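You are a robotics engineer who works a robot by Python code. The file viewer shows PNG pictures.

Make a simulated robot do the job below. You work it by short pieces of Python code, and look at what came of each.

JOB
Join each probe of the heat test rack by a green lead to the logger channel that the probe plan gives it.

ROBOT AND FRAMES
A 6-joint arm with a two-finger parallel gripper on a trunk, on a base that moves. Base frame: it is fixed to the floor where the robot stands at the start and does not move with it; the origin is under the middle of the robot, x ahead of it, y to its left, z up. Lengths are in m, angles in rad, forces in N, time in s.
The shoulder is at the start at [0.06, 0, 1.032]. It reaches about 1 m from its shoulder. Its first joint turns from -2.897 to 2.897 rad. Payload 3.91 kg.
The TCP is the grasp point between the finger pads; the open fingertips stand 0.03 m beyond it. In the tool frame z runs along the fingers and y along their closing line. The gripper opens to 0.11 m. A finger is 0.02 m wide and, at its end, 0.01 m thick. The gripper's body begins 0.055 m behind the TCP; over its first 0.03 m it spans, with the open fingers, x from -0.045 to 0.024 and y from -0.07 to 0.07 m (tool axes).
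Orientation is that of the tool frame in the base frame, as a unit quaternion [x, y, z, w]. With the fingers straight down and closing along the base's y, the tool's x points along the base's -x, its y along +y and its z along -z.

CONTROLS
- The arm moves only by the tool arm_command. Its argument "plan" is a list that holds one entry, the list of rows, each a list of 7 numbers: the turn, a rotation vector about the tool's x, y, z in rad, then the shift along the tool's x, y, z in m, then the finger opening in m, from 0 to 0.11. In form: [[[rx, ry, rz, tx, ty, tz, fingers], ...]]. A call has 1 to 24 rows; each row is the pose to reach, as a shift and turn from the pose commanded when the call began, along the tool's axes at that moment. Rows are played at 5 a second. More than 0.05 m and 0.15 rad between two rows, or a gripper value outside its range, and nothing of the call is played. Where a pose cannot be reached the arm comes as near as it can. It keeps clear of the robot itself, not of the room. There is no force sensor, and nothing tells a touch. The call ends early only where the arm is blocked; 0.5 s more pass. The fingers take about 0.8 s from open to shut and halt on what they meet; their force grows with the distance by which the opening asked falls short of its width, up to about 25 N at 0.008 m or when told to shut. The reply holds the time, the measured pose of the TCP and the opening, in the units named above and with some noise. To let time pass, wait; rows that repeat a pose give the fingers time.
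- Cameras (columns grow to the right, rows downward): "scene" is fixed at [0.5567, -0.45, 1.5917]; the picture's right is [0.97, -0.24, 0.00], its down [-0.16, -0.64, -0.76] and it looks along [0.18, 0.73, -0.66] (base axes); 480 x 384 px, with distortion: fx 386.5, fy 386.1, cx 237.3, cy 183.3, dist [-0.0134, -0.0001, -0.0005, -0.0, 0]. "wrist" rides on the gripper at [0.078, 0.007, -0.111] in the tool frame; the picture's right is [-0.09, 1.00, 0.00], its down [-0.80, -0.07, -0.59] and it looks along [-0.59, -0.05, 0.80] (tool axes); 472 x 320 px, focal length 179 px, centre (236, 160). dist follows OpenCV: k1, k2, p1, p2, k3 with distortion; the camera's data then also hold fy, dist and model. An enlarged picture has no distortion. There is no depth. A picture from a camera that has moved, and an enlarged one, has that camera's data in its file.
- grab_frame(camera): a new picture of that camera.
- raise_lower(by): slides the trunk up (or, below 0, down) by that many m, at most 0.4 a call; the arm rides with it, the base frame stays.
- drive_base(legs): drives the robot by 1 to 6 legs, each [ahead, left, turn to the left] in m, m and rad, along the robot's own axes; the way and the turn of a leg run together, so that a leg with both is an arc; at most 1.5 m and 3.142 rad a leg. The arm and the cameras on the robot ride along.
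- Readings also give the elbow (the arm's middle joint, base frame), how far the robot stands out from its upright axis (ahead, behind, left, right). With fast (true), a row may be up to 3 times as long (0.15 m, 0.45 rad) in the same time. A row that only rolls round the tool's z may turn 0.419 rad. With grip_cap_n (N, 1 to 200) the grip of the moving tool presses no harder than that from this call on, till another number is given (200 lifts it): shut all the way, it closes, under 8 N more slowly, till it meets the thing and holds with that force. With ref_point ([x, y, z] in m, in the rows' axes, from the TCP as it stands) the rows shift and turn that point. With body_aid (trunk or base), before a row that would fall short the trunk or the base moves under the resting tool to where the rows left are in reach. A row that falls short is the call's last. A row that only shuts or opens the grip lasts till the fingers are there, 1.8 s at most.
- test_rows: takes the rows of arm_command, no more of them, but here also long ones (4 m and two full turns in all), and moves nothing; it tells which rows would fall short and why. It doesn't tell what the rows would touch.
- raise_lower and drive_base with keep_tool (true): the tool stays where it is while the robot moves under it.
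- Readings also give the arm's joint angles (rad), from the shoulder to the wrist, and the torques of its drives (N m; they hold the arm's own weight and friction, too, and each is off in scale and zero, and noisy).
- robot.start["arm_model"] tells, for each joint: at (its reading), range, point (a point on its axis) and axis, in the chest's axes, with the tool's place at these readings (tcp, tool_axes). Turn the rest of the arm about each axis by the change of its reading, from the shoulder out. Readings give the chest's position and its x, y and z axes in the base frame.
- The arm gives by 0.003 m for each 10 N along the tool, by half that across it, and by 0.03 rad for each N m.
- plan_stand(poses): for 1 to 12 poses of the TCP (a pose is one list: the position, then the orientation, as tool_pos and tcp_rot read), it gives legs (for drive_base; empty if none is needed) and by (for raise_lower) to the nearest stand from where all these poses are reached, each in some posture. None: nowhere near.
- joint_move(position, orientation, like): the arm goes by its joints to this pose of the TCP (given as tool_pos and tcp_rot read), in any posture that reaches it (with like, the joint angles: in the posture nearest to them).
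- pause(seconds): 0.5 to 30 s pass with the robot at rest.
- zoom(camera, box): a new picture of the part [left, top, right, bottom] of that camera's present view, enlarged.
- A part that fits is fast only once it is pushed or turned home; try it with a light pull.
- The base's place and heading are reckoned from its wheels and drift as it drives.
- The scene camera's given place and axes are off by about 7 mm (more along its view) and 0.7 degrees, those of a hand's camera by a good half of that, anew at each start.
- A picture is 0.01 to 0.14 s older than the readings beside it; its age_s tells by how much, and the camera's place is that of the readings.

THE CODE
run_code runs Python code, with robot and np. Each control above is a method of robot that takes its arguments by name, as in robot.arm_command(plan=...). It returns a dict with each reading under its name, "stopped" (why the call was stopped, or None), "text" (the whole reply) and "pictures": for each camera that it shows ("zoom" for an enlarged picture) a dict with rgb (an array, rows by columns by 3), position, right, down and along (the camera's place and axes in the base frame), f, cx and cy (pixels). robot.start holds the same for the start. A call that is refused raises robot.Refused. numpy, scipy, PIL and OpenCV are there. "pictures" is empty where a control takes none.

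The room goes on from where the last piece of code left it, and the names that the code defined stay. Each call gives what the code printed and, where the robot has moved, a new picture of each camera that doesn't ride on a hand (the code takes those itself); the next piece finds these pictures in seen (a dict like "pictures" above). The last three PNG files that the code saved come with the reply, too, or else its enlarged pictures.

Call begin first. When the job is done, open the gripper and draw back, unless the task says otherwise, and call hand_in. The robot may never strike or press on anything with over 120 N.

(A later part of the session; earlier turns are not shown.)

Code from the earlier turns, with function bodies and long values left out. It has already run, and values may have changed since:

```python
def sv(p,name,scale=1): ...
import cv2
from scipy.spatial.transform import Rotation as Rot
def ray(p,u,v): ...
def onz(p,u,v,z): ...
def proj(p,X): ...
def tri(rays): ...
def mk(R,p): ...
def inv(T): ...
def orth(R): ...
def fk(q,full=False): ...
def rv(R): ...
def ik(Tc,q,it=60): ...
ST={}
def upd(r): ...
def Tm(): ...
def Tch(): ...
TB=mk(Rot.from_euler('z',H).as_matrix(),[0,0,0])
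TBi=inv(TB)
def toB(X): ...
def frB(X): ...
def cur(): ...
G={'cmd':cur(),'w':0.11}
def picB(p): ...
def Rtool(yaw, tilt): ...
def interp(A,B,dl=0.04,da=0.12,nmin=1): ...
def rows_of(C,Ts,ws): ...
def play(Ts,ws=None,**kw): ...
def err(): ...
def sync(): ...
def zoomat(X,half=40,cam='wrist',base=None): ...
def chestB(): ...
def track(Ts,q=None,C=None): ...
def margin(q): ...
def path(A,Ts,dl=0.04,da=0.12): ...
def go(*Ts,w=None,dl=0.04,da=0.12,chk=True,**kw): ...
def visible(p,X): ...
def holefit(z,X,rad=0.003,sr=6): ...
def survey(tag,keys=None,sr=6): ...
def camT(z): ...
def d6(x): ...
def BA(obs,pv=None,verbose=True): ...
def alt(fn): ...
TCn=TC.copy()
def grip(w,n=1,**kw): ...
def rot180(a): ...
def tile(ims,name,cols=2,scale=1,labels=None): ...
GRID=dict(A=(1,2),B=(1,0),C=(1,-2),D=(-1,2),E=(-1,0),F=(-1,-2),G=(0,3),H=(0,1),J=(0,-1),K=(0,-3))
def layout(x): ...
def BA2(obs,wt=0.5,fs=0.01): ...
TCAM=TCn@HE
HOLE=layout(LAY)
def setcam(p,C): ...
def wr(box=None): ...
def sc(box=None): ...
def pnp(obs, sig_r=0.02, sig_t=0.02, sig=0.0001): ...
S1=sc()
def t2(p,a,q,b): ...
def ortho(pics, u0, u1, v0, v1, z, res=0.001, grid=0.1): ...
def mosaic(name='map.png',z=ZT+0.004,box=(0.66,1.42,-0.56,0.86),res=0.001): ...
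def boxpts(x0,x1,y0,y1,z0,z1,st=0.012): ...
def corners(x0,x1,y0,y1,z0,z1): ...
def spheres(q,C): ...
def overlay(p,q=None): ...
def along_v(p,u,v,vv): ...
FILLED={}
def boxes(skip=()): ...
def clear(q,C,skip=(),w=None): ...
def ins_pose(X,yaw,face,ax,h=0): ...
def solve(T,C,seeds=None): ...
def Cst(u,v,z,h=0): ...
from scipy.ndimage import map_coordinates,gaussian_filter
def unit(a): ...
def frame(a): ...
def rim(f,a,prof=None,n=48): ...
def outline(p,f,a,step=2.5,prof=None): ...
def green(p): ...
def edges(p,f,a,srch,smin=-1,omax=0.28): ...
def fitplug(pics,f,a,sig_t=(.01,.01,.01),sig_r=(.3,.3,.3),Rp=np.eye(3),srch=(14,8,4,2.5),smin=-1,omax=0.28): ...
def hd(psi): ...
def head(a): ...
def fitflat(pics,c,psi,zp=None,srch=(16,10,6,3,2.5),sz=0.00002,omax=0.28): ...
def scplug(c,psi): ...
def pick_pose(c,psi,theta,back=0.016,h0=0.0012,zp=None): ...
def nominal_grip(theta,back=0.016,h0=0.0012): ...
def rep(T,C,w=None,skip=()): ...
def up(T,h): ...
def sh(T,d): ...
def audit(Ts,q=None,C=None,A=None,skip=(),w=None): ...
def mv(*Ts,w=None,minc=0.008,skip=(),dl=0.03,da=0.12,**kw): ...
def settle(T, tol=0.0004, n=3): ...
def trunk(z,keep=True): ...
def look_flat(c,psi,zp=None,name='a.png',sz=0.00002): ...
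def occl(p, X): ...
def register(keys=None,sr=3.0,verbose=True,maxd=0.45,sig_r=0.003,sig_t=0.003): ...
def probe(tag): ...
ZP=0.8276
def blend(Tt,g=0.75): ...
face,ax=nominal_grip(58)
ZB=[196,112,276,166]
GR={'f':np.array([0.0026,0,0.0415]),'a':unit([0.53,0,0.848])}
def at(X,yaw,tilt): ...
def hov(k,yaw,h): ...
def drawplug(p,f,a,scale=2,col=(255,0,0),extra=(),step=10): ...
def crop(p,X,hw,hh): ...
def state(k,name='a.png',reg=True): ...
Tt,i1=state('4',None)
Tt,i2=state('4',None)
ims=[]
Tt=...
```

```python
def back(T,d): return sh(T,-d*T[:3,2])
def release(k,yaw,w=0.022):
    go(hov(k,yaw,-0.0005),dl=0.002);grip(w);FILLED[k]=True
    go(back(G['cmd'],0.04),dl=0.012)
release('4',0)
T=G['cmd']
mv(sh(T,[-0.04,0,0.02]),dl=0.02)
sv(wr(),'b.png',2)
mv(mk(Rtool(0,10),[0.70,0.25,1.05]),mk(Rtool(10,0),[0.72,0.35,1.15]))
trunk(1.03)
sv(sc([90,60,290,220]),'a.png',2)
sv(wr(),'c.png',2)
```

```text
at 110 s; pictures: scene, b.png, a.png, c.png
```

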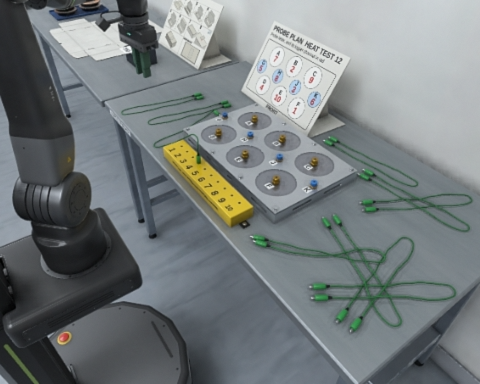

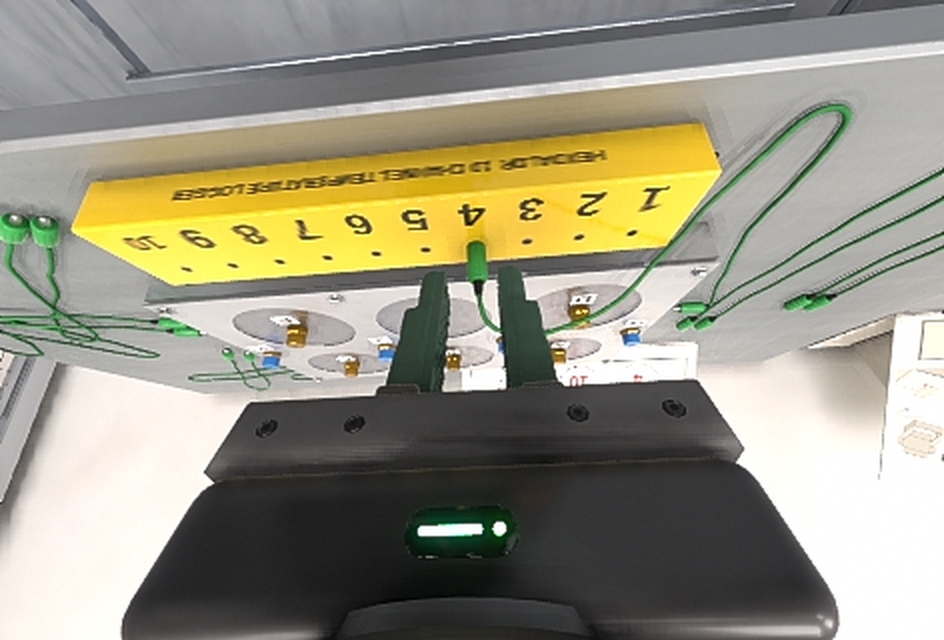

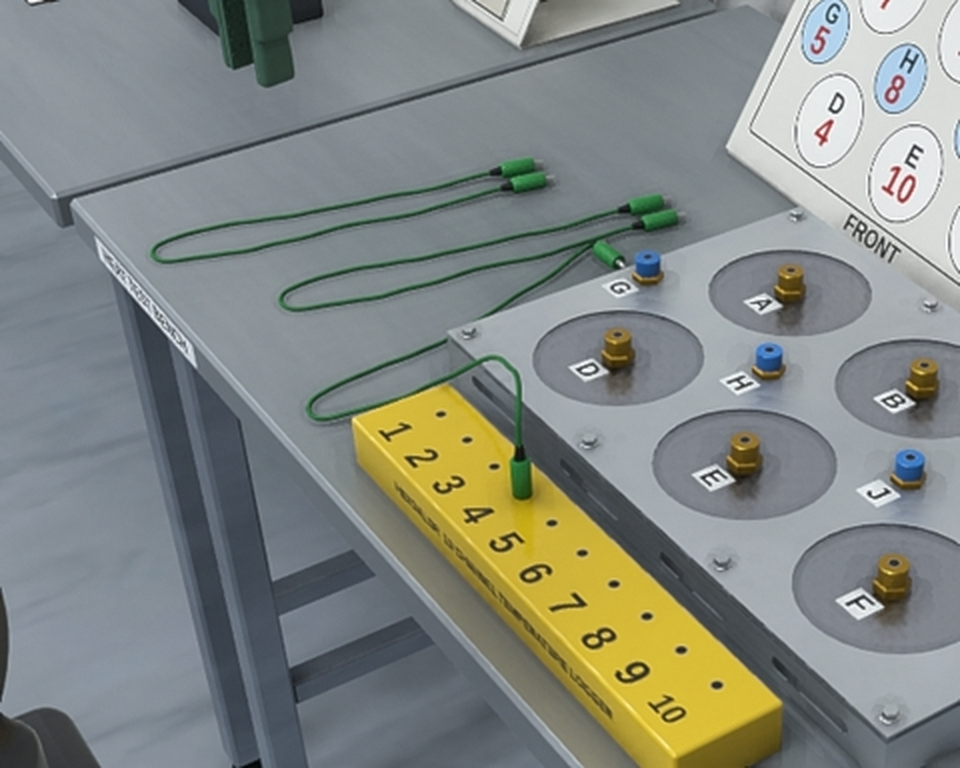

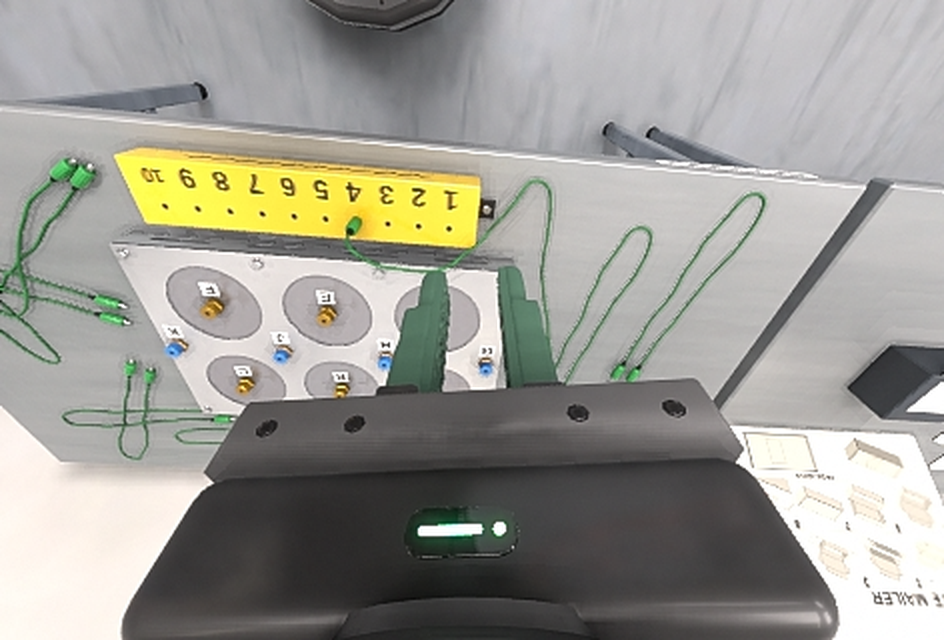

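```python
CS=camT(S1)
def sc(box=None):
    p=robot.grab_frame(camera='scene')['pictures']['scene'] if box is None else robot.zoom(camera='scene',box=[float(b) for b in box])['pictures']['zoom']
    return setcam(p,CS)
def stand(u,v,h=0,keep=False):
    C=chestB();d=C[:3,:3].T@np.array([u-C[0,3],v-C[1,3],0]);dh=h-np.arctan2(C[1,0],C[0,0])
    assert u<=0.50
    legs=[[float(d[0]),float(d[1]),0.0]]
    if abs(dh)>0.02: legs.append([0,0,float(dh)])
    upd(robot.drive_base(legs=legs,keep_tool=keep));sync();print('chest',chestB()[:3,3])
def reloc(sr=5.0,maxd=0.6,keys=None):
    global TB,TBi
    Tt=register(keys,sr=sr,maxd=maxd,sig_r=0.01,sig_t=0.015)
    if Tt is None: return
    c=cur();pc=picB(robot.grab_frame(camera='wrist')['pictures']['wrist']);c2=camT(pc)@inv(TCn)
    pos=(c[:3,3]+c2[:3,3])/2;dy=rv(Tt[:3,:3]@c2[:3,:3].T)[2]
    R=Rot.from_euler('z',dy).as_matrix();t=Tt[:3,3]-R@pos;t[2]=0
    TBi=mk(R,t)@TBi;TB=inv(TBi);G['cmd']=Tt
def toB(X): return np.asarray(X)@TBi[:3,:3].T+TBi[:3,3]
def picB(p):
    p=dict(p);p['position']=toB(p['position'])
    for k in('right','down','along'): p[k]=TBi[:3,:3]@p[k]
    return p
s=sc([180,90,260,154]);sv(s,'a.png',2)
c=onz(sc([90,60,290,220]),607/2,253/2,ZP)
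c,psi,qq,z=scplug(c,-85);print(c,psi,qq)
for st in[(0.42,0.3,1.0),(0.42,0.4,1.0),(0.42,0.4,0.9),(0.38,0.45,0.95)]:
    C=Cst(*st);print(st)
    print('  pick',rep(pick_pose(c,psi,58),C))
    for k,yaw in[('D',0),('D',-30),('D',30),('D',60),('D',-60)]:
        print('  ',k,yaw,rep(ins_pose(HOLE[k],yaw,face,ax),C))
```

```text
[1.0356 0.4906 0.8276] -88.61611083022544 ([40], 0.47)
(0.42, 0.3, 1.0)
  pick [([-0.68, 1.25, 0.99, -0.74, 1.65, -0.67], (0.0237, 'table', 'hand'))]
   D 0 []
   D -30 [([-0.28, 0.52, 2.11, -1.35, 0.4, 2.05], (0.0864, 'rack', 'hand'))]
   D 30 [([-0.01, 0.48, 1.86, 0.73, 0.4, -1.13], (0.0485, 'plug4', 'hand'))]
   D 60 [([0.11, 0.56, 1.71, 0.75, 0.79, -1.68], (0.0583, 'plug4', 'hand'))]
   D -60 [([-0.42, 0.61, 1.91, -0.86, 0.76, 2.15], (0.0798, 'postG', 'hand'))]
(0.42, 0.4, 1.0)
  pick [([-0.55, 1.16, 1.23, -0.83, 1.48, -0.64], (0.0237, 'table', 'hand'))]
   D 0 [([0.05, 0.47, 1.97, 0.19, 0.14, -0.23], (0.0784, 'plug4', 'hand'))]
   D -30 [([0.06, 0.51, 2.14, -1.66, 0.24, 2.06], (0.0864, 'rack', 'hand'))]
   D 30 [([0.27, 0.51, 1.78, 0.77, 0.57, -1.4], (0.0485, 'plug4', 'hand'))]
   D 60 [([0.34, 0.61, 1.62, 0.7, 0.93, -1.82], (0.0583, 'plug4', 'hand'))]
   D -60 [([-0.16, 0.58, 1.99, -1.02, 0.62, 2.07], (0.0798, 'postG', 'hand'))]
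(0.42, 0.4, 0.9)
  pick [([-0.55, 1.0, 1.22, -0.82, 1.59, -0.76], (0.0237, 'table', 'hand'))]
   D 0 [([0.05, 0.26, 1.89, 0.06, 0.44, -0.09], (0.0784, 'plug4', 'hand'))]
   D -30 [([-0.1, 0.29, 1.98, -0.69, 0.51, 1.17], (0.0864, 'rack', 'hand'))]
   D 30 [([0.24, 0.32, 1.71, 0.56, 0.77, -1.11], (0.0485, 'plug4', 'hand'))]
   D 60 [([0.33, 0.44, 1.53, 0.61, 1.13, -1.63], (0.0583, 'plug4', 'hand'))]
   D -60 [([-0.2, 0.38, 1.86, -0.73, 0.85, 1.73], (0.0798, 'postG', 'hand'))]
(0.38, 0.45, 0.95)
  pick [([-0.44, 1.1, 1.17, -0.89, 1.49, -0.77], (0.0237, 'table', 'hand'))]
   D 0 [([0.18, 0.45, 1.77, 0.25, 0.38, -0.39], (0.0784, 'plug4', 'hand'))]
   D -30 [([0.06, 0.47, 1.93, -0.82, 0.33, 1.2], (0.0864, 'rack', 'hand'))]
   D 30 [([0.34, 0.51, 1.6, 0.63, 0.75, -1.27], (0.0485, 'plug4', 'hand'))]
   D 60 [([0.4, 0.62, 1.41, 0.62, 1.12, -1.73], (0.0583, 'plug4', 'hand'))]
   D -60 [([-0.06, 0.54, 1.81, -0.83, 0.69, 1.73], (0.0798, 'postG', 'hand'))]
at 110 s; pictures: a.png
```

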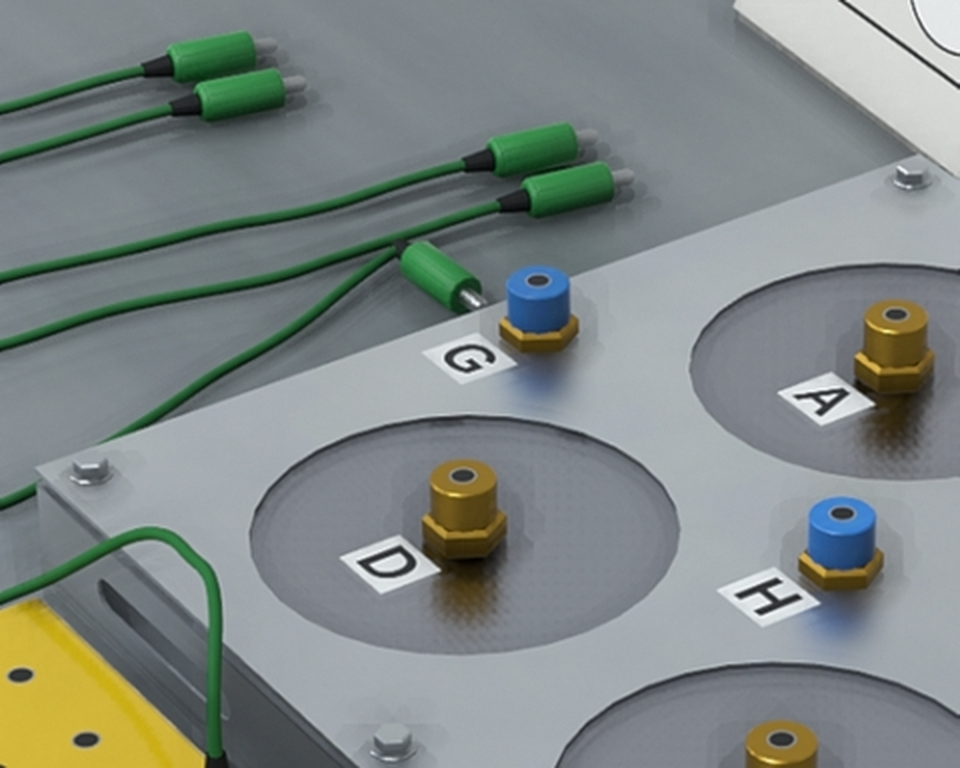

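```python
stand(0.40,0.42)
mv(mk(Rtool(0,0),[0.85,0.33,1.08]),w=0.06)
reloc();print(chestB()[:3,3]);register()
trunk(0.92)
Tp=pick_pose(c,psi,58)
mv(mk(Rtool(psi+180,-20),[1.0,0.48,1.03]),up(Tp,0.12),w=0.021)
mv(up(Tp,0.035))
Tt=register(sig_r=0.002)
z=setcam(zoomat(c),Tt@TCAM);c2,psi2,qq=fitflat([z],c,psi,srch=(40,25,12,6,3,2.5));print(c2,psi2,qq)
sv({'rgb':drawplug(z,c2+0.015*hd(psi2),hd(psi2))},'a.png');sv(wr(),'b.png',2)
```

```text
chest [0.3985 0.4195 1.0269]
reg ['D', 'E', 'F', 'G', 'J', 'K', '1', '2', '3', '5', '6', '7', '8', '9', '10'] true-read [3.3848 9.5755 1.1389] [-0.1077  0.0527  0.1184] rms 0.17
[0.4025 0.4274 1.0282]
reg ['D', 'E', 'G', '1', '2', '3', '5', '6', '7', '8'] true-read [-0.7274  0.0912  1.4219] [-0.1054  0.0659  0.0591] rms 0.141
reg ['A', 'D', 'G', '1'] true-read [-1.6188  0.1179 -0.4179] [-0.1698 -0.0392  0.0938] rms 0.053
[1.0354 0.4911 0.8276] -87.64325148796162 ([152], 0.24)
at 123 s; pictures: scene, a.png, b.png
```

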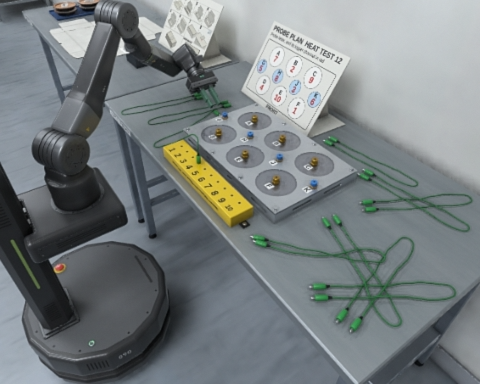

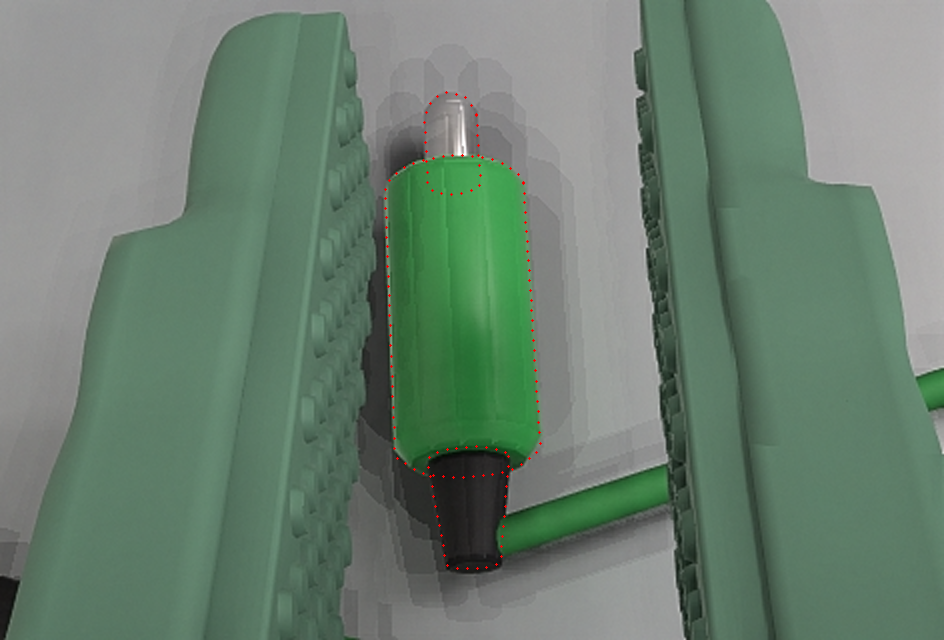

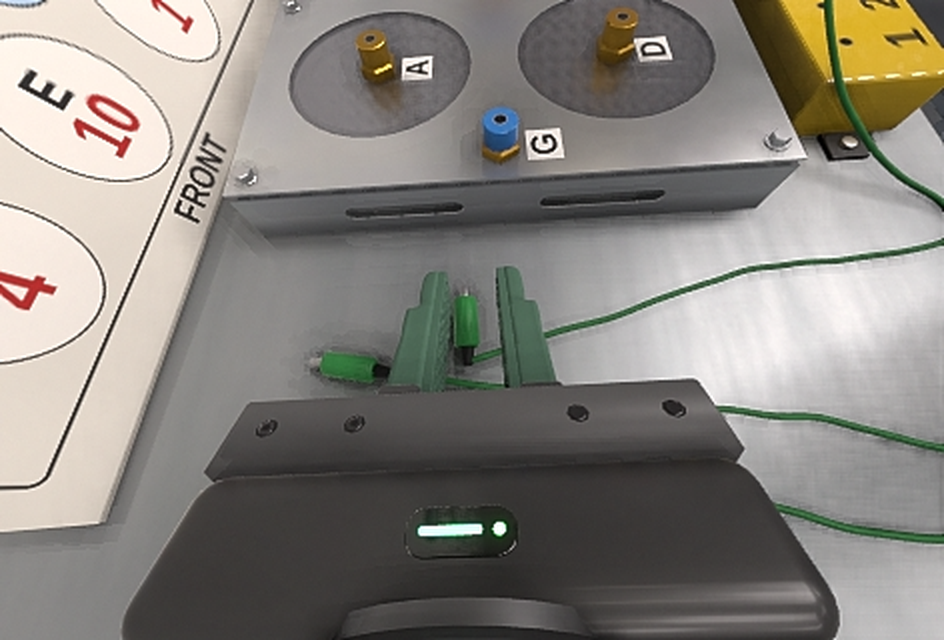

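```python
def est(reg=True,**kw):
    Tt=register(sig_r=0.002,verbose=False,**kw) if reg else None
    if Tt is None:
        c=cur();pc=picB(robot.grab_frame(camera='wrist')['pictures']['wrist']);c2=camT(pc)@inv(TCn)
        Tt=mk(c2[:3,:3],(c[:3,3]+c2[:3,3]+G['cmd'][:3,3])/3)
    return Tt
def sight(c,psi,zp=None,srch=(40,25,12,6,3,2.5),g=0.8):
    Tt=est();blend(Tt,g)
    X=np.array([c[0],c[1],ZP if zp is None else zp]);z=setcam(zoomat(X),Tt@TCAM)
    c2,psi2,qq=fitflat([z],c,psi,zp,srch=srch);print('plug',c2,round(psi2,1),qq,'shift',((c2-X)*1000).round(1))
    return c2,psi2,drawplug(z,c2+0.015*hd(psi2),hd(psi2),1)
def grasp(c,psi,theta=58,zp=None,w=0.0205,h0=0.001,back_=0.016):
    zp=ZP if zp is None else zp
    Tp=pick_pose(c,psi,theta,back_,h0,zp)
    go(up(Tp,0.018),Tp,dl=0.012,w=w)
    Tt=est();z0=setcam(wr(ZB),Tt@TCAM)
    f0=np.array([c[0],c[1],zp])+0.015*hd(psi)
    fa,a0,qa=fitplug([z0],f0,hd(psi),(.005,.005,.00002),(1e-4,1e-4,.2))
    fb,_,qb=fitplug([z0],fa,a0,(.005,.005,.005),(1e-4,1e-4,.2),srch=(4,2.5))
    Ti=inv(Tt);fa_t=(Ti@np.r_[fa,1])[:3];fb_t=(Ti@np.r_[fb,1])[:3];a_t=Ti[:3,:3]@a0
    print('true-aim',((Tt[:3,3]-Tp[:3,3])*1000).round(2),'byz',fa_t,qa,'byscale',fb_t,qb,'dz',round((fb[2]-fa[2])*1000,2),'a',a_t)
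    if abs(fa_t[1])>0.003 or qa[1]>1.5 or abs(fb[2]-fa[2])>0.005:
        sv({'rgb':drawplug(z0,fa,a0)},'a.png');raise RuntimeError('plug not as expected')
    grip(0.0);print('width',ST['width'])
    f=0.55*fa_t+0.45*fb_t;f[1]=-0.0001;GR['f']=f;GR['a']=unit([a_t[0],0,a_t[2]])
    z1=setcam(wr(ZB),TCAM);print('GR',GR)
    return [drawplug(z0,fa,a0,1),drawplug(z1,GR['f'],GR['a'],1)]
blend(Tt,0.8)
ims=grasp(c2,psi2)
mv(up(G['cmd'],0.03),dl=0.012)
ims.append(drawplug(setcam(wr(ZB),TCAM),GR['f'],GR['a'],1));tile(ims,'a.png',cols=3)
sv(sc([150,70,270,166]),'b.png',2)
```

```text
true-aim [0.39 0.71 0.23] byz [0.0035 0.0002 0.0412] ([177], 0.25) byscale [0.003  0.0002 0.0422] ([179], 0.27) dz -0.98 a [0.5293 0.0087 0.8484]
width 0.0125
GR {'f': array([ 0.0033, -0.0001,  0.0416]), 'a': array([0.5293, 0.    , 0.8484])}
at 126 s; pictures: scene, a.png, b.png
```

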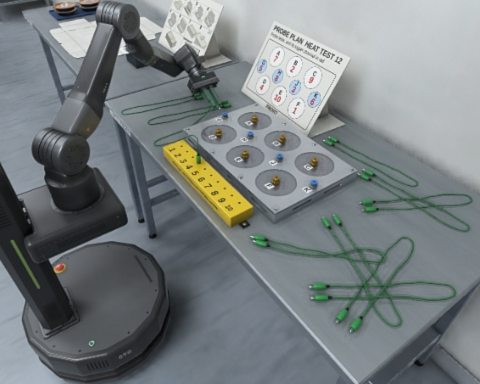

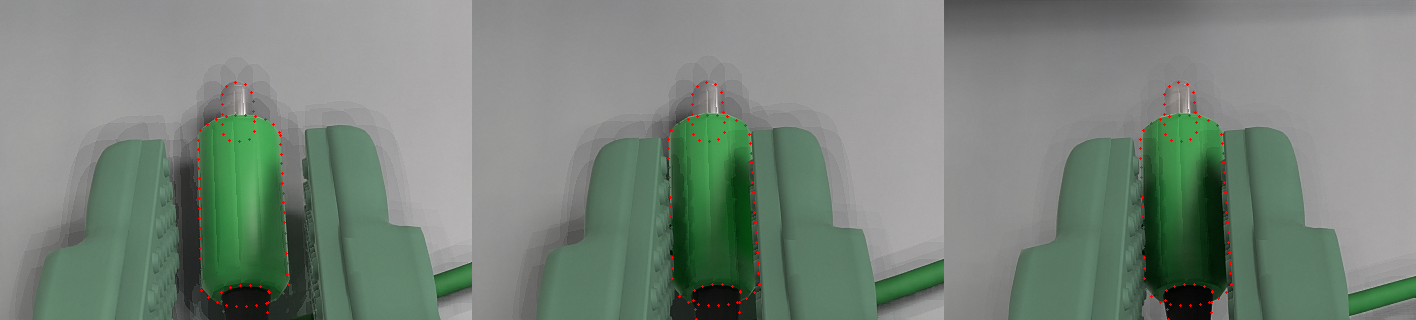

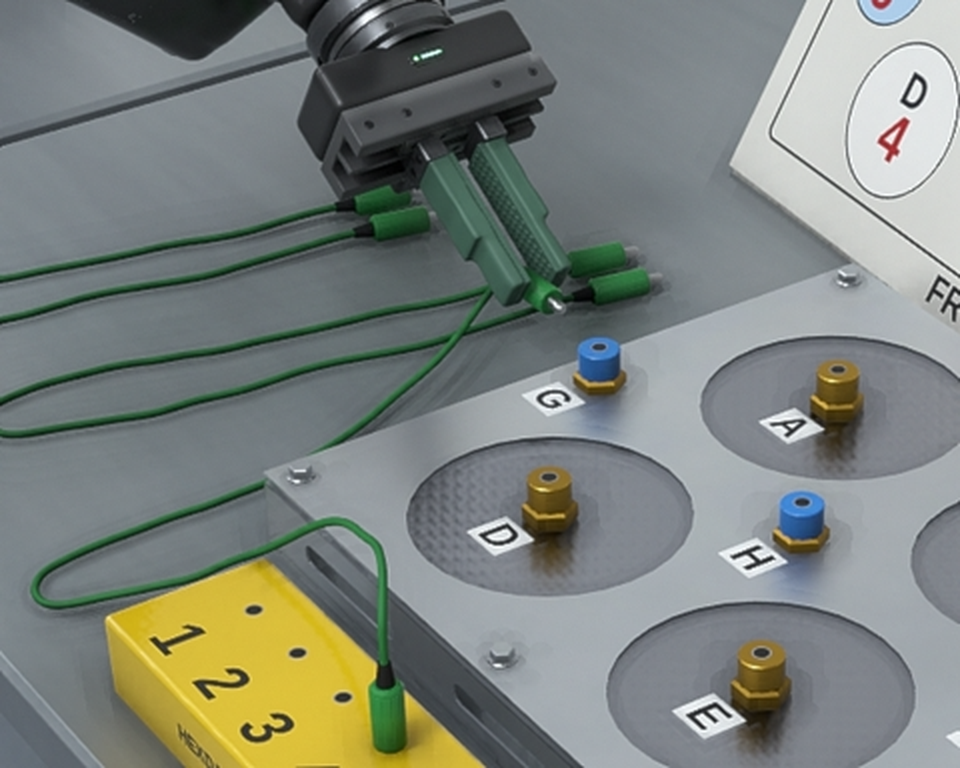

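```python
mv(up(G['cmd'],0.05),at([1.04,0.47,0.97],psi2+180,-20),at([1.06,0.45,1.0],45,5),at([1.08,0.42,1.02],15,25),dl=0.02)
i0=sc([130,50,280,170])
mv(at([0.98,0.36,0.96],0,32),hov('D',0,0.05),hov('D',0,0.017),dl=0.02)
upd(robot.pause(seconds=0.5))
Tt,i=state('D','a.png')
tile([i0,sc([130,60,280,180])],'b.png',scale=1.5);sv(wr(),'c.png',2)
```

```text
face-hole [ 2.37 -0.78 15.68] cmd [ 0.  0. 17.] axis [-0.002  0.001 -1.   ] w 0.0124 tq [0.2, -12.1, 0.06, -5.27, -0.98, -0.39, 0.42]
at 136 s; pictures: scene, a.png, b.png, c.png
```

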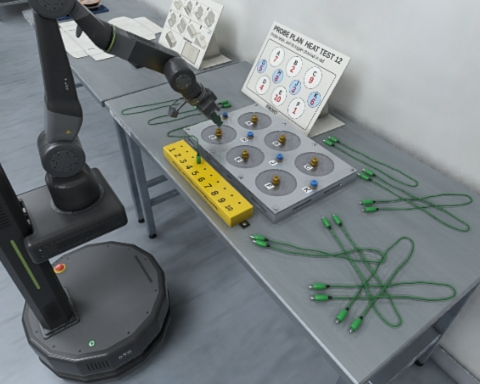

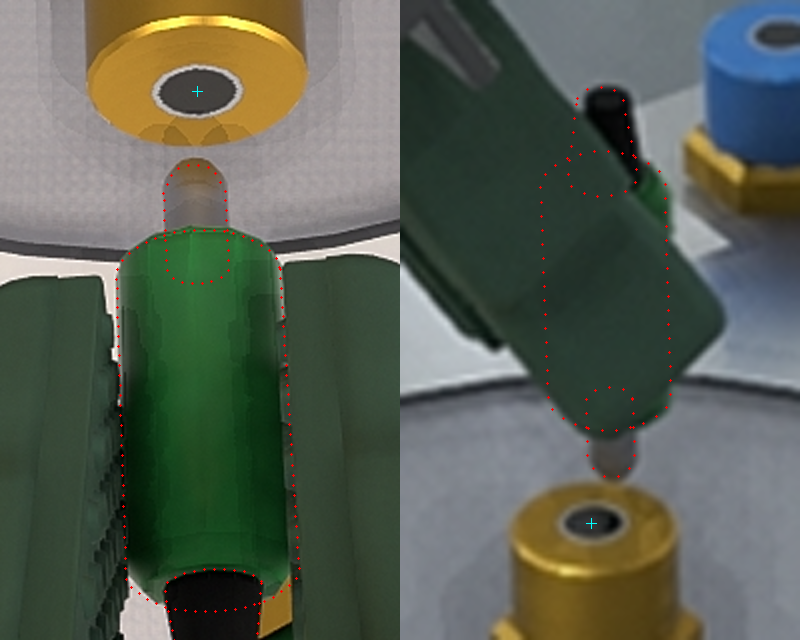

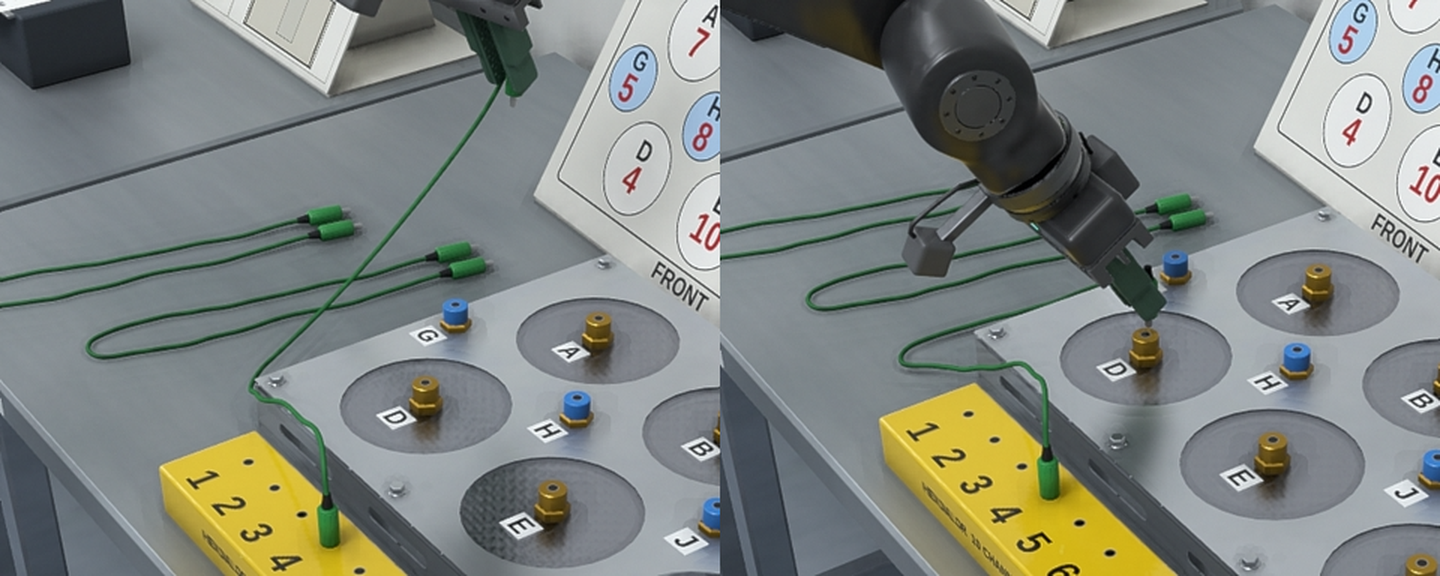

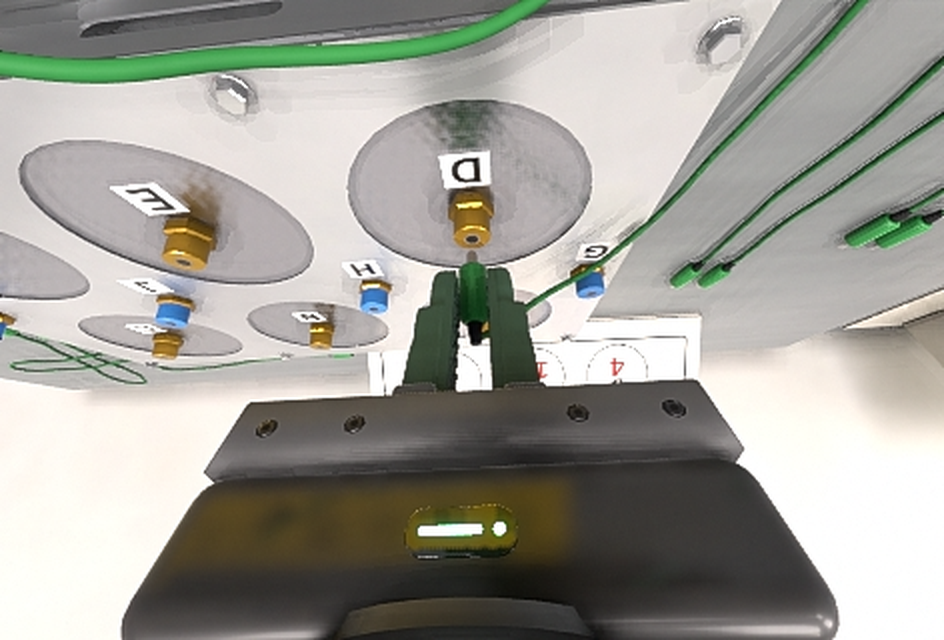

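```python
def state(k,name='a.png',reg=True,pics=True):
    Tt=est(reg)
    f0=Tt[:3,:3]@GR['f']+Tt[:3,3];a0=Tt[:3,:3]@GR['a'];fc=G['cmd'][:3,:3]@GR['f']+G['cmd'][:3,3];d=(f0-HOLE[k])*1000
    print(' face-hole',d.round(2),'cmd z %.1f'%((fc-HOLE[k])[2]*1000),'axis',a0[:2].round(3),'w',ST['width'],'tq',np.array(ST['joint torques'])[[1,3]],'reg',G.get('ks'))
    ims=[]
    if pics:
        z=setcam(wr(ZB),Tt@TCAM);s=zoomat(HOLE[k]+[0,0,0.02],cam='scene',base=S1)
        ims=[drawplug(crop(z,f0-0.008*a0,100,160),f0,a0,extra=[HOLE[k]]),drawplug(crop(s,f0-0.01*a0,40,64),f0,a0,5,extra=[HOLE[k]],step=14)]
        if name: tile(ims,name,cols=2)
    return Tt,ims,d
def register(keys=None,sr=3.0,verbose=True,maxd=0.45,sig_r=0.003,sig_t=0.003):
    p=wr();obs=[];ks=[];G['ks']=''
    for k in(keys or HOLE):
        X=HOLE[k]
        if k in FILLED or not visible(p,X) or np.linalg.norm(X-p['position'])>maxd:continue
        z=zoomat(X,base=p);b=holefit(z,X,sr=sr)
        if b is not None: obs.append((X,z,b[1]));ks.append(k)
    if not obs:
        if verbose:print('no landmarks')
        return None
    x,r=pnp(obs,sig_r,sig_t,0.00006)
    C=camT(obs[0][1])@d6(x);Tt=C@inv(TCAM);c=cur();G['ks']=','.join(ks)+' %.2f'%r.std()
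    if verbose: print('reg',G['ks'],'true-read',(Tt[:3,3]-c[:3,3])*1000,np.degrees(rv(Tt[:3,:3]@c[:3,:3].T)))
    return Tt
def inhand(apply=True):
    z=setcam(wr(ZB),TCAM);E=edges(z,GR['f'],GR['a'],10,smin=-0.0008)
    E=[e for e in E if e[1][1]<-0.8]
    if len(E)<6: print(' inhand: no rim');return None
    d=np.median([np.dot(e[2]-proj(z,e[0])[0],e[1]) for e in E])
    mm=d*np.dot(GR['f']-z['position'],z['along'])/z['f']
    if apply: GR['f']=GR['f']-mm*np.array(z['down'])*[1,0,1]
    print(' inhand rim shift mm %.2f (%d)'%(mm*1000,len(E)));return mm
def insert(k,yaw):
    inhand();Tt,i0,d=state(k,None,pics=False);blend(Tt,0.85)
    go(hov(k,yaw,0.0130),dl=0.01)
    for it in range(3):
        Tt,i1,d=state(k,None);blend(Tt,0.55)
        if np.linalg.norm(d[:2])<0.9:break
        go(hov(k,yaw,0.0130))
    go(hov(k,yaw,0.0045),dl=0.003)
    Tt,i2,d=state(k,None);mm=inhand(False)
    if d[2]>8.3 or (mm is not None and abs(mm)>0.0008):
        tile(i1+i2,'a.png',cols=4);raise RuntimeError('pin not entering')
    go(hov(k,yaw,-0.0055),dl=0.003)
    Tt,i3,d3=state(k,None)
    go(hov(k,yaw,0.0008),dl=0.003)
    Tt,_,d4=state(k,None,pics=False)
    go(hov(k,yaw,-0.005),dl=0.003)
    Tt,i5,d5=state(k,None);inhand(False)
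    tile(i1+i2[:1]+i5,'a.png',cols=5,scale=0.8)
    return d5
d=insert('D',0)
```

```text
inhand rim shift mm 0.21 (27)
 face-hole [ 2.32 -0.78 15.46] cmd z 16.8 axis [-0.002  0.001] w 0.0124 tq [-12.1   -5.27] reg B,D,E,G,H 0.02
 face-hole [-0.91  0.98 13.45] cmd z 13.0 axis [-0.003  0.001] w 0.0124 tq [-11.32  -5.57] reg B,D,E,G,H,J 0.02
 face-hole [-0.94 -0.07 12.87] cmd z 13.0 axis [-0.002  0.001] w 0.0124 tq [-11.46  -5.64] reg B,E,G,H,J 0.02
 face-hole [ 0.61  0.43 13.51] cmd z 13.0 axis [0.009 0.003] w 0.0124 tq [-11.8   -5.24] reg D,E,G,H 0.01
 face-hole [-0.3  -0.06  6.26] cmd z 4.5 axis [ 0.008 -0.   ] w 0.0124 tq [-9.36 -3.36] reg E,H 0.00
 inhand rim shift mm -0.05 (27)
 face-hole [-0.24 -0.02 -0.07] cmd z -5.5 axis [ 0.019 -0.   ] w 0.0124 tq [-3.98  0.76] reg E,H 0.01
 face-hole [-0.34  0.    0.11] cmd z 0.8 axis [0.012 0.001] w 0.0124 tq [-10.89  -3.42] reg E,H 0.00
 face-hole [-0.33 -0.07  0.09] cmd z -5.0 axis [ 0.018 -0.   ] w 0.0124 tq [-3.81  0.86] reg E,H 0.00
 inhand rim shift mm 0.09 (27)
at 141 s; pictures: scene, a.png
```

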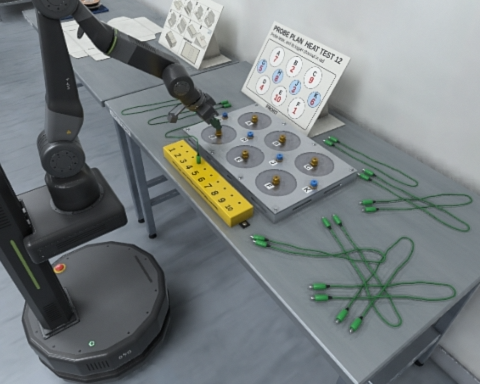

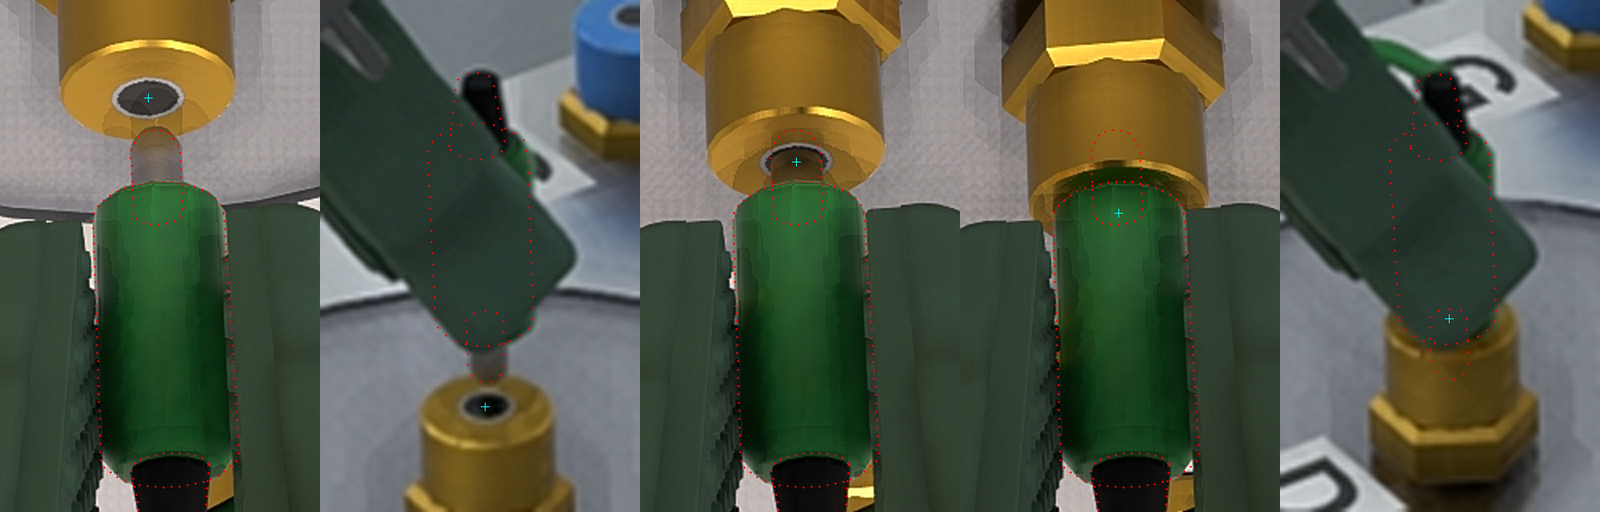

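```python
release('D',0)
sv(wr(),'b.png',2)
mv(sh(G['cmd'],[-0.02,0,0.06]),dl=0.02)
i0=sc([130,60,280,180])
mv(mk(Rtool(0,10),[0.80,0.42,1.10]),mk(Rtool(10,0),[0.80,0.50,1.15]))
tile([i0,sc([130,60,280,180])],'a.png',scale=1.5)
sv(wr(),'c.png',2)
```

```text
at 148 s; pictures: scene, b.png, a.png, c.png
```

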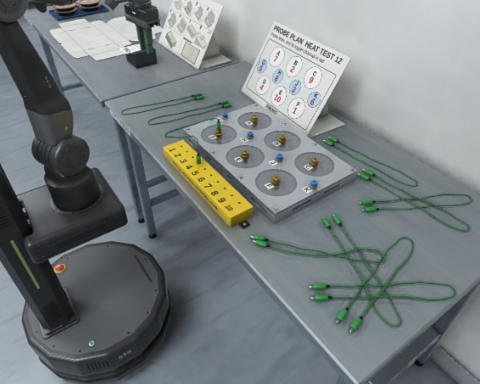

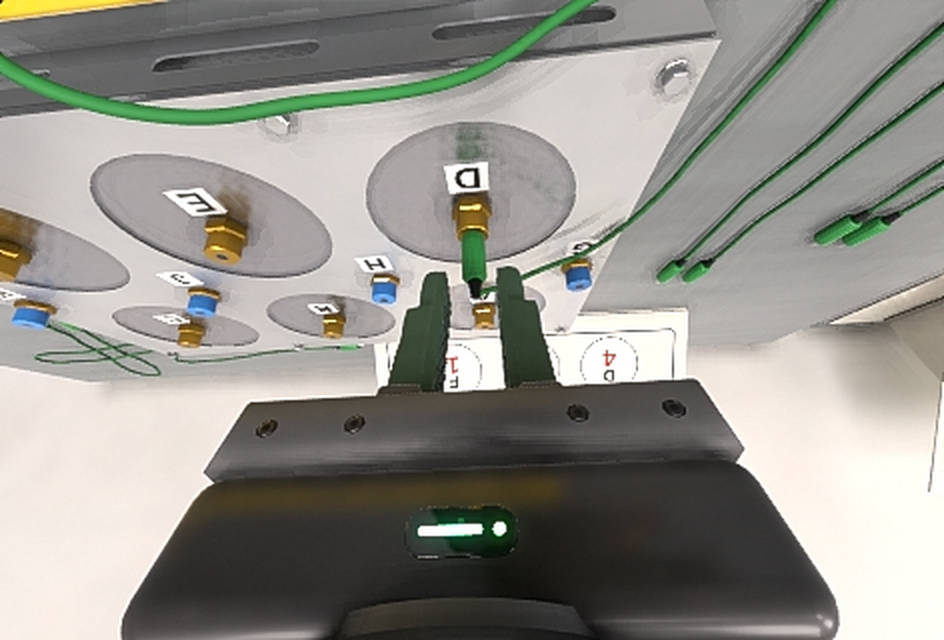

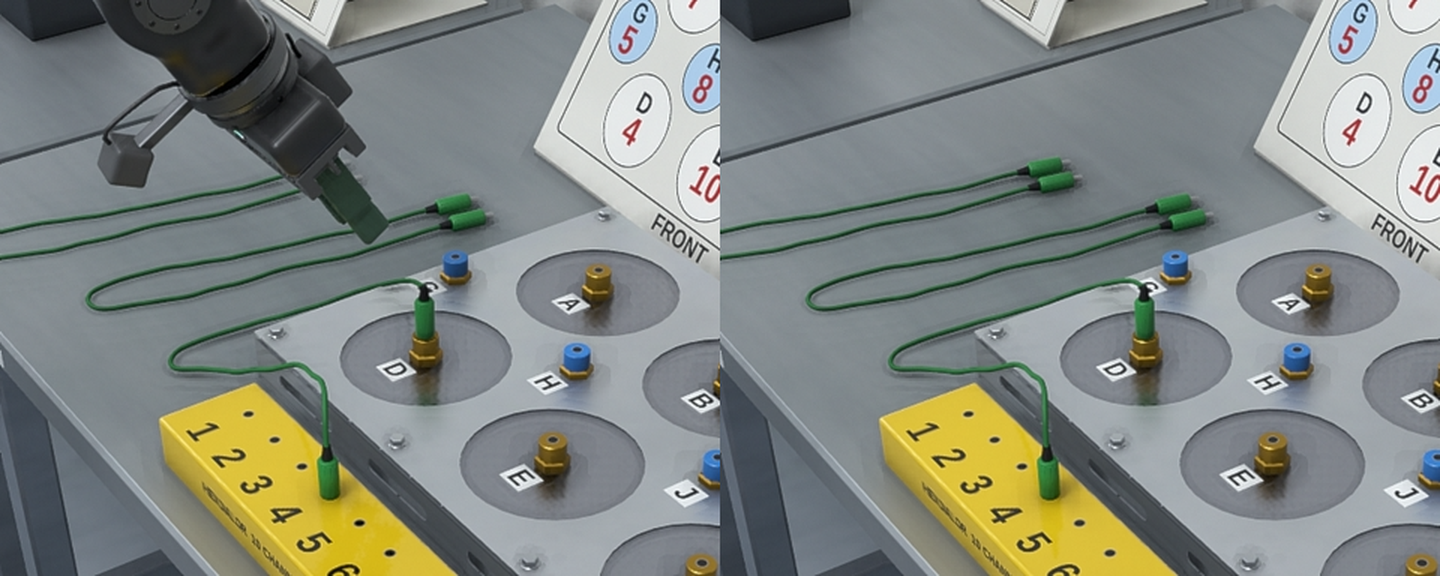

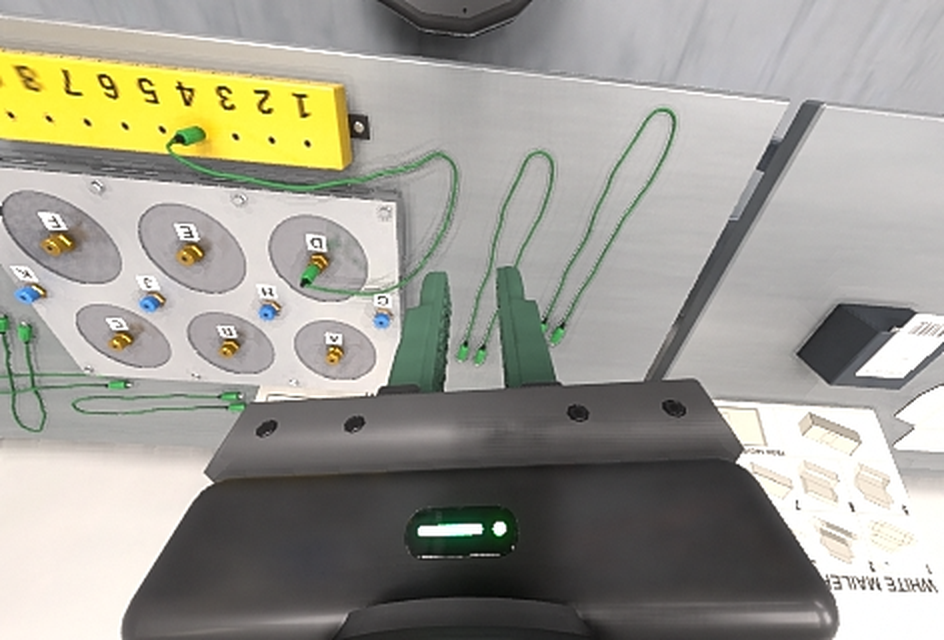

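```python
LM={}
for k in GRID:
    X=HOLE[k];LM['l'+k]=dict(X=np.array([X[0]-0.0265,X[1],0.8607]),half=0.011)
for i in range(1,11):
    X=HOLE[str(i)];LM['d%d'%i]=dict(X=np.array([X[0]-0.030,X[1],0.8604]),half=0.016)
RES=0.0002
def rect(z,X,half):
    n=int(round(half/RES));t=np.arange(-n,n+1)*RES
    U,V=np.meshgrid(X[0]-t,X[1]-t,indexing='ij');uv=proj(z,np.stack([U.ravel(),V.ravel(),np.full(U.size,X[2])],1)).reshape(U.shape+(2,)).astype(np.float32)
    return cv2.remap(z['rgb'],uv[...,0],uv[...,1],cv2.INTER_LINEAR,borderMode=cv2.BORDER_REPLICATE)
def feat(im): return gaussian_filter(im[...,0].astype(np.float32),1.5)
def lmfit(z,L,sr=0.005,thr=0.9):
    im=rect(z,L['X'],L['half']+sr);r=cv2.matchTemplate(feat(im),L['t'],cv2.TM_CCOEFF_NORMED)
    _,m,_,(x,y)=cv2.minMaxLoc(r)
    if m<thr or x in(0,r.shape[1]-1) or y in(0,r.shape[0]-1):return None
    dx=0.5*(r[y,x-1]-r[y,x+1])/(r[y,x-1]-2*m+r[y,x+1]);dy=0.5*(r[y-1,x]-r[y+1,x])/(r[y-1,x]-2*m+r[y+1,x]);c0=(r.shape[0]-1)/2
    return proj(z,L['X']-np.array([y+dy-c0,x+dx-c0,0])*RES)[0],m
LV={k:[] for k in LM}
for yaw,tilt,pos in[(0,-10,[0.99,0.30,1.06]),(0,-10,[0.86,0.26,1.06]),(0,-10,[0.86,0.07,1.04]),(-20,-5,[0.99,0.06,1.04]),(0,15,[0.84,0.14,1.05]),(-40,10,[0.90,0.22,1.06])]:
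    mv(mk(Rtool(yaw,tilt),pos),w=0.11);upd(robot.pause(seconds=0.5))
    Tt=register(sig_r=0.002);p=setcam(wr(),Tt@TCAM)
    for k,L in LM.items():
        if visible(p,L['X']) and np.linalg.norm(L['X']-p['position'])<0.42: LV[k].append(setcam(zoomat(L['X'],base=p),Tt@TCAM))
ims=[];lab=[]
for k,L in LM.items():
    LV[k].sort(key=lambda z:-unit(z['position']-L['X'])[2])
    for z in LV[k][:3]: ims.append(rect(z,L['X'],0.018));lab.append(k)
    for j in range(3-len(LV[k][:3])): ims.append(np.zeros((181,181,3),np.uint8));lab.append(k)
tile(ims,'a.png',cols=9,labels=lab,scale=0.8)
```

```text
reg A,E,F,G,H,J 0.01 true-read [-2.115 -0.326  0.591] [ 0.0031 -0.0625  0.1514]
reg E,F,1,2,3,5,6,7,8,9,10 0.16 true-read [-0.475  -1.0009  0.4662] [-0.08    0.1118  0.143 ]
reg F,1,2,3,5,6,7,8,9,10 0.07 true-read [-0.8451 -1.5725  0.1148] [-0.0192  0.2917 -0.074 ]
reg A,B,C,E,F,H,J,K 0.02 true-read [-2.0333 -0.2039  0.2122] [-0.1456 -0.0067  0.1414]
reg B,E,F,H,J,K,2,3,5,6,7,8,9,10 0.14 true-read [-1.8799 -0.2919  1.0057] [-0.1154  0.0995  0.0192]
reg A,B,E,G,H,J,5,6,7,8,9,10 0.12 true-read [-2.0655 -0.0748  0.8706] [-0.0293 -0.1132  0.1632]
at 163 s; pictures: scene, a.png
```

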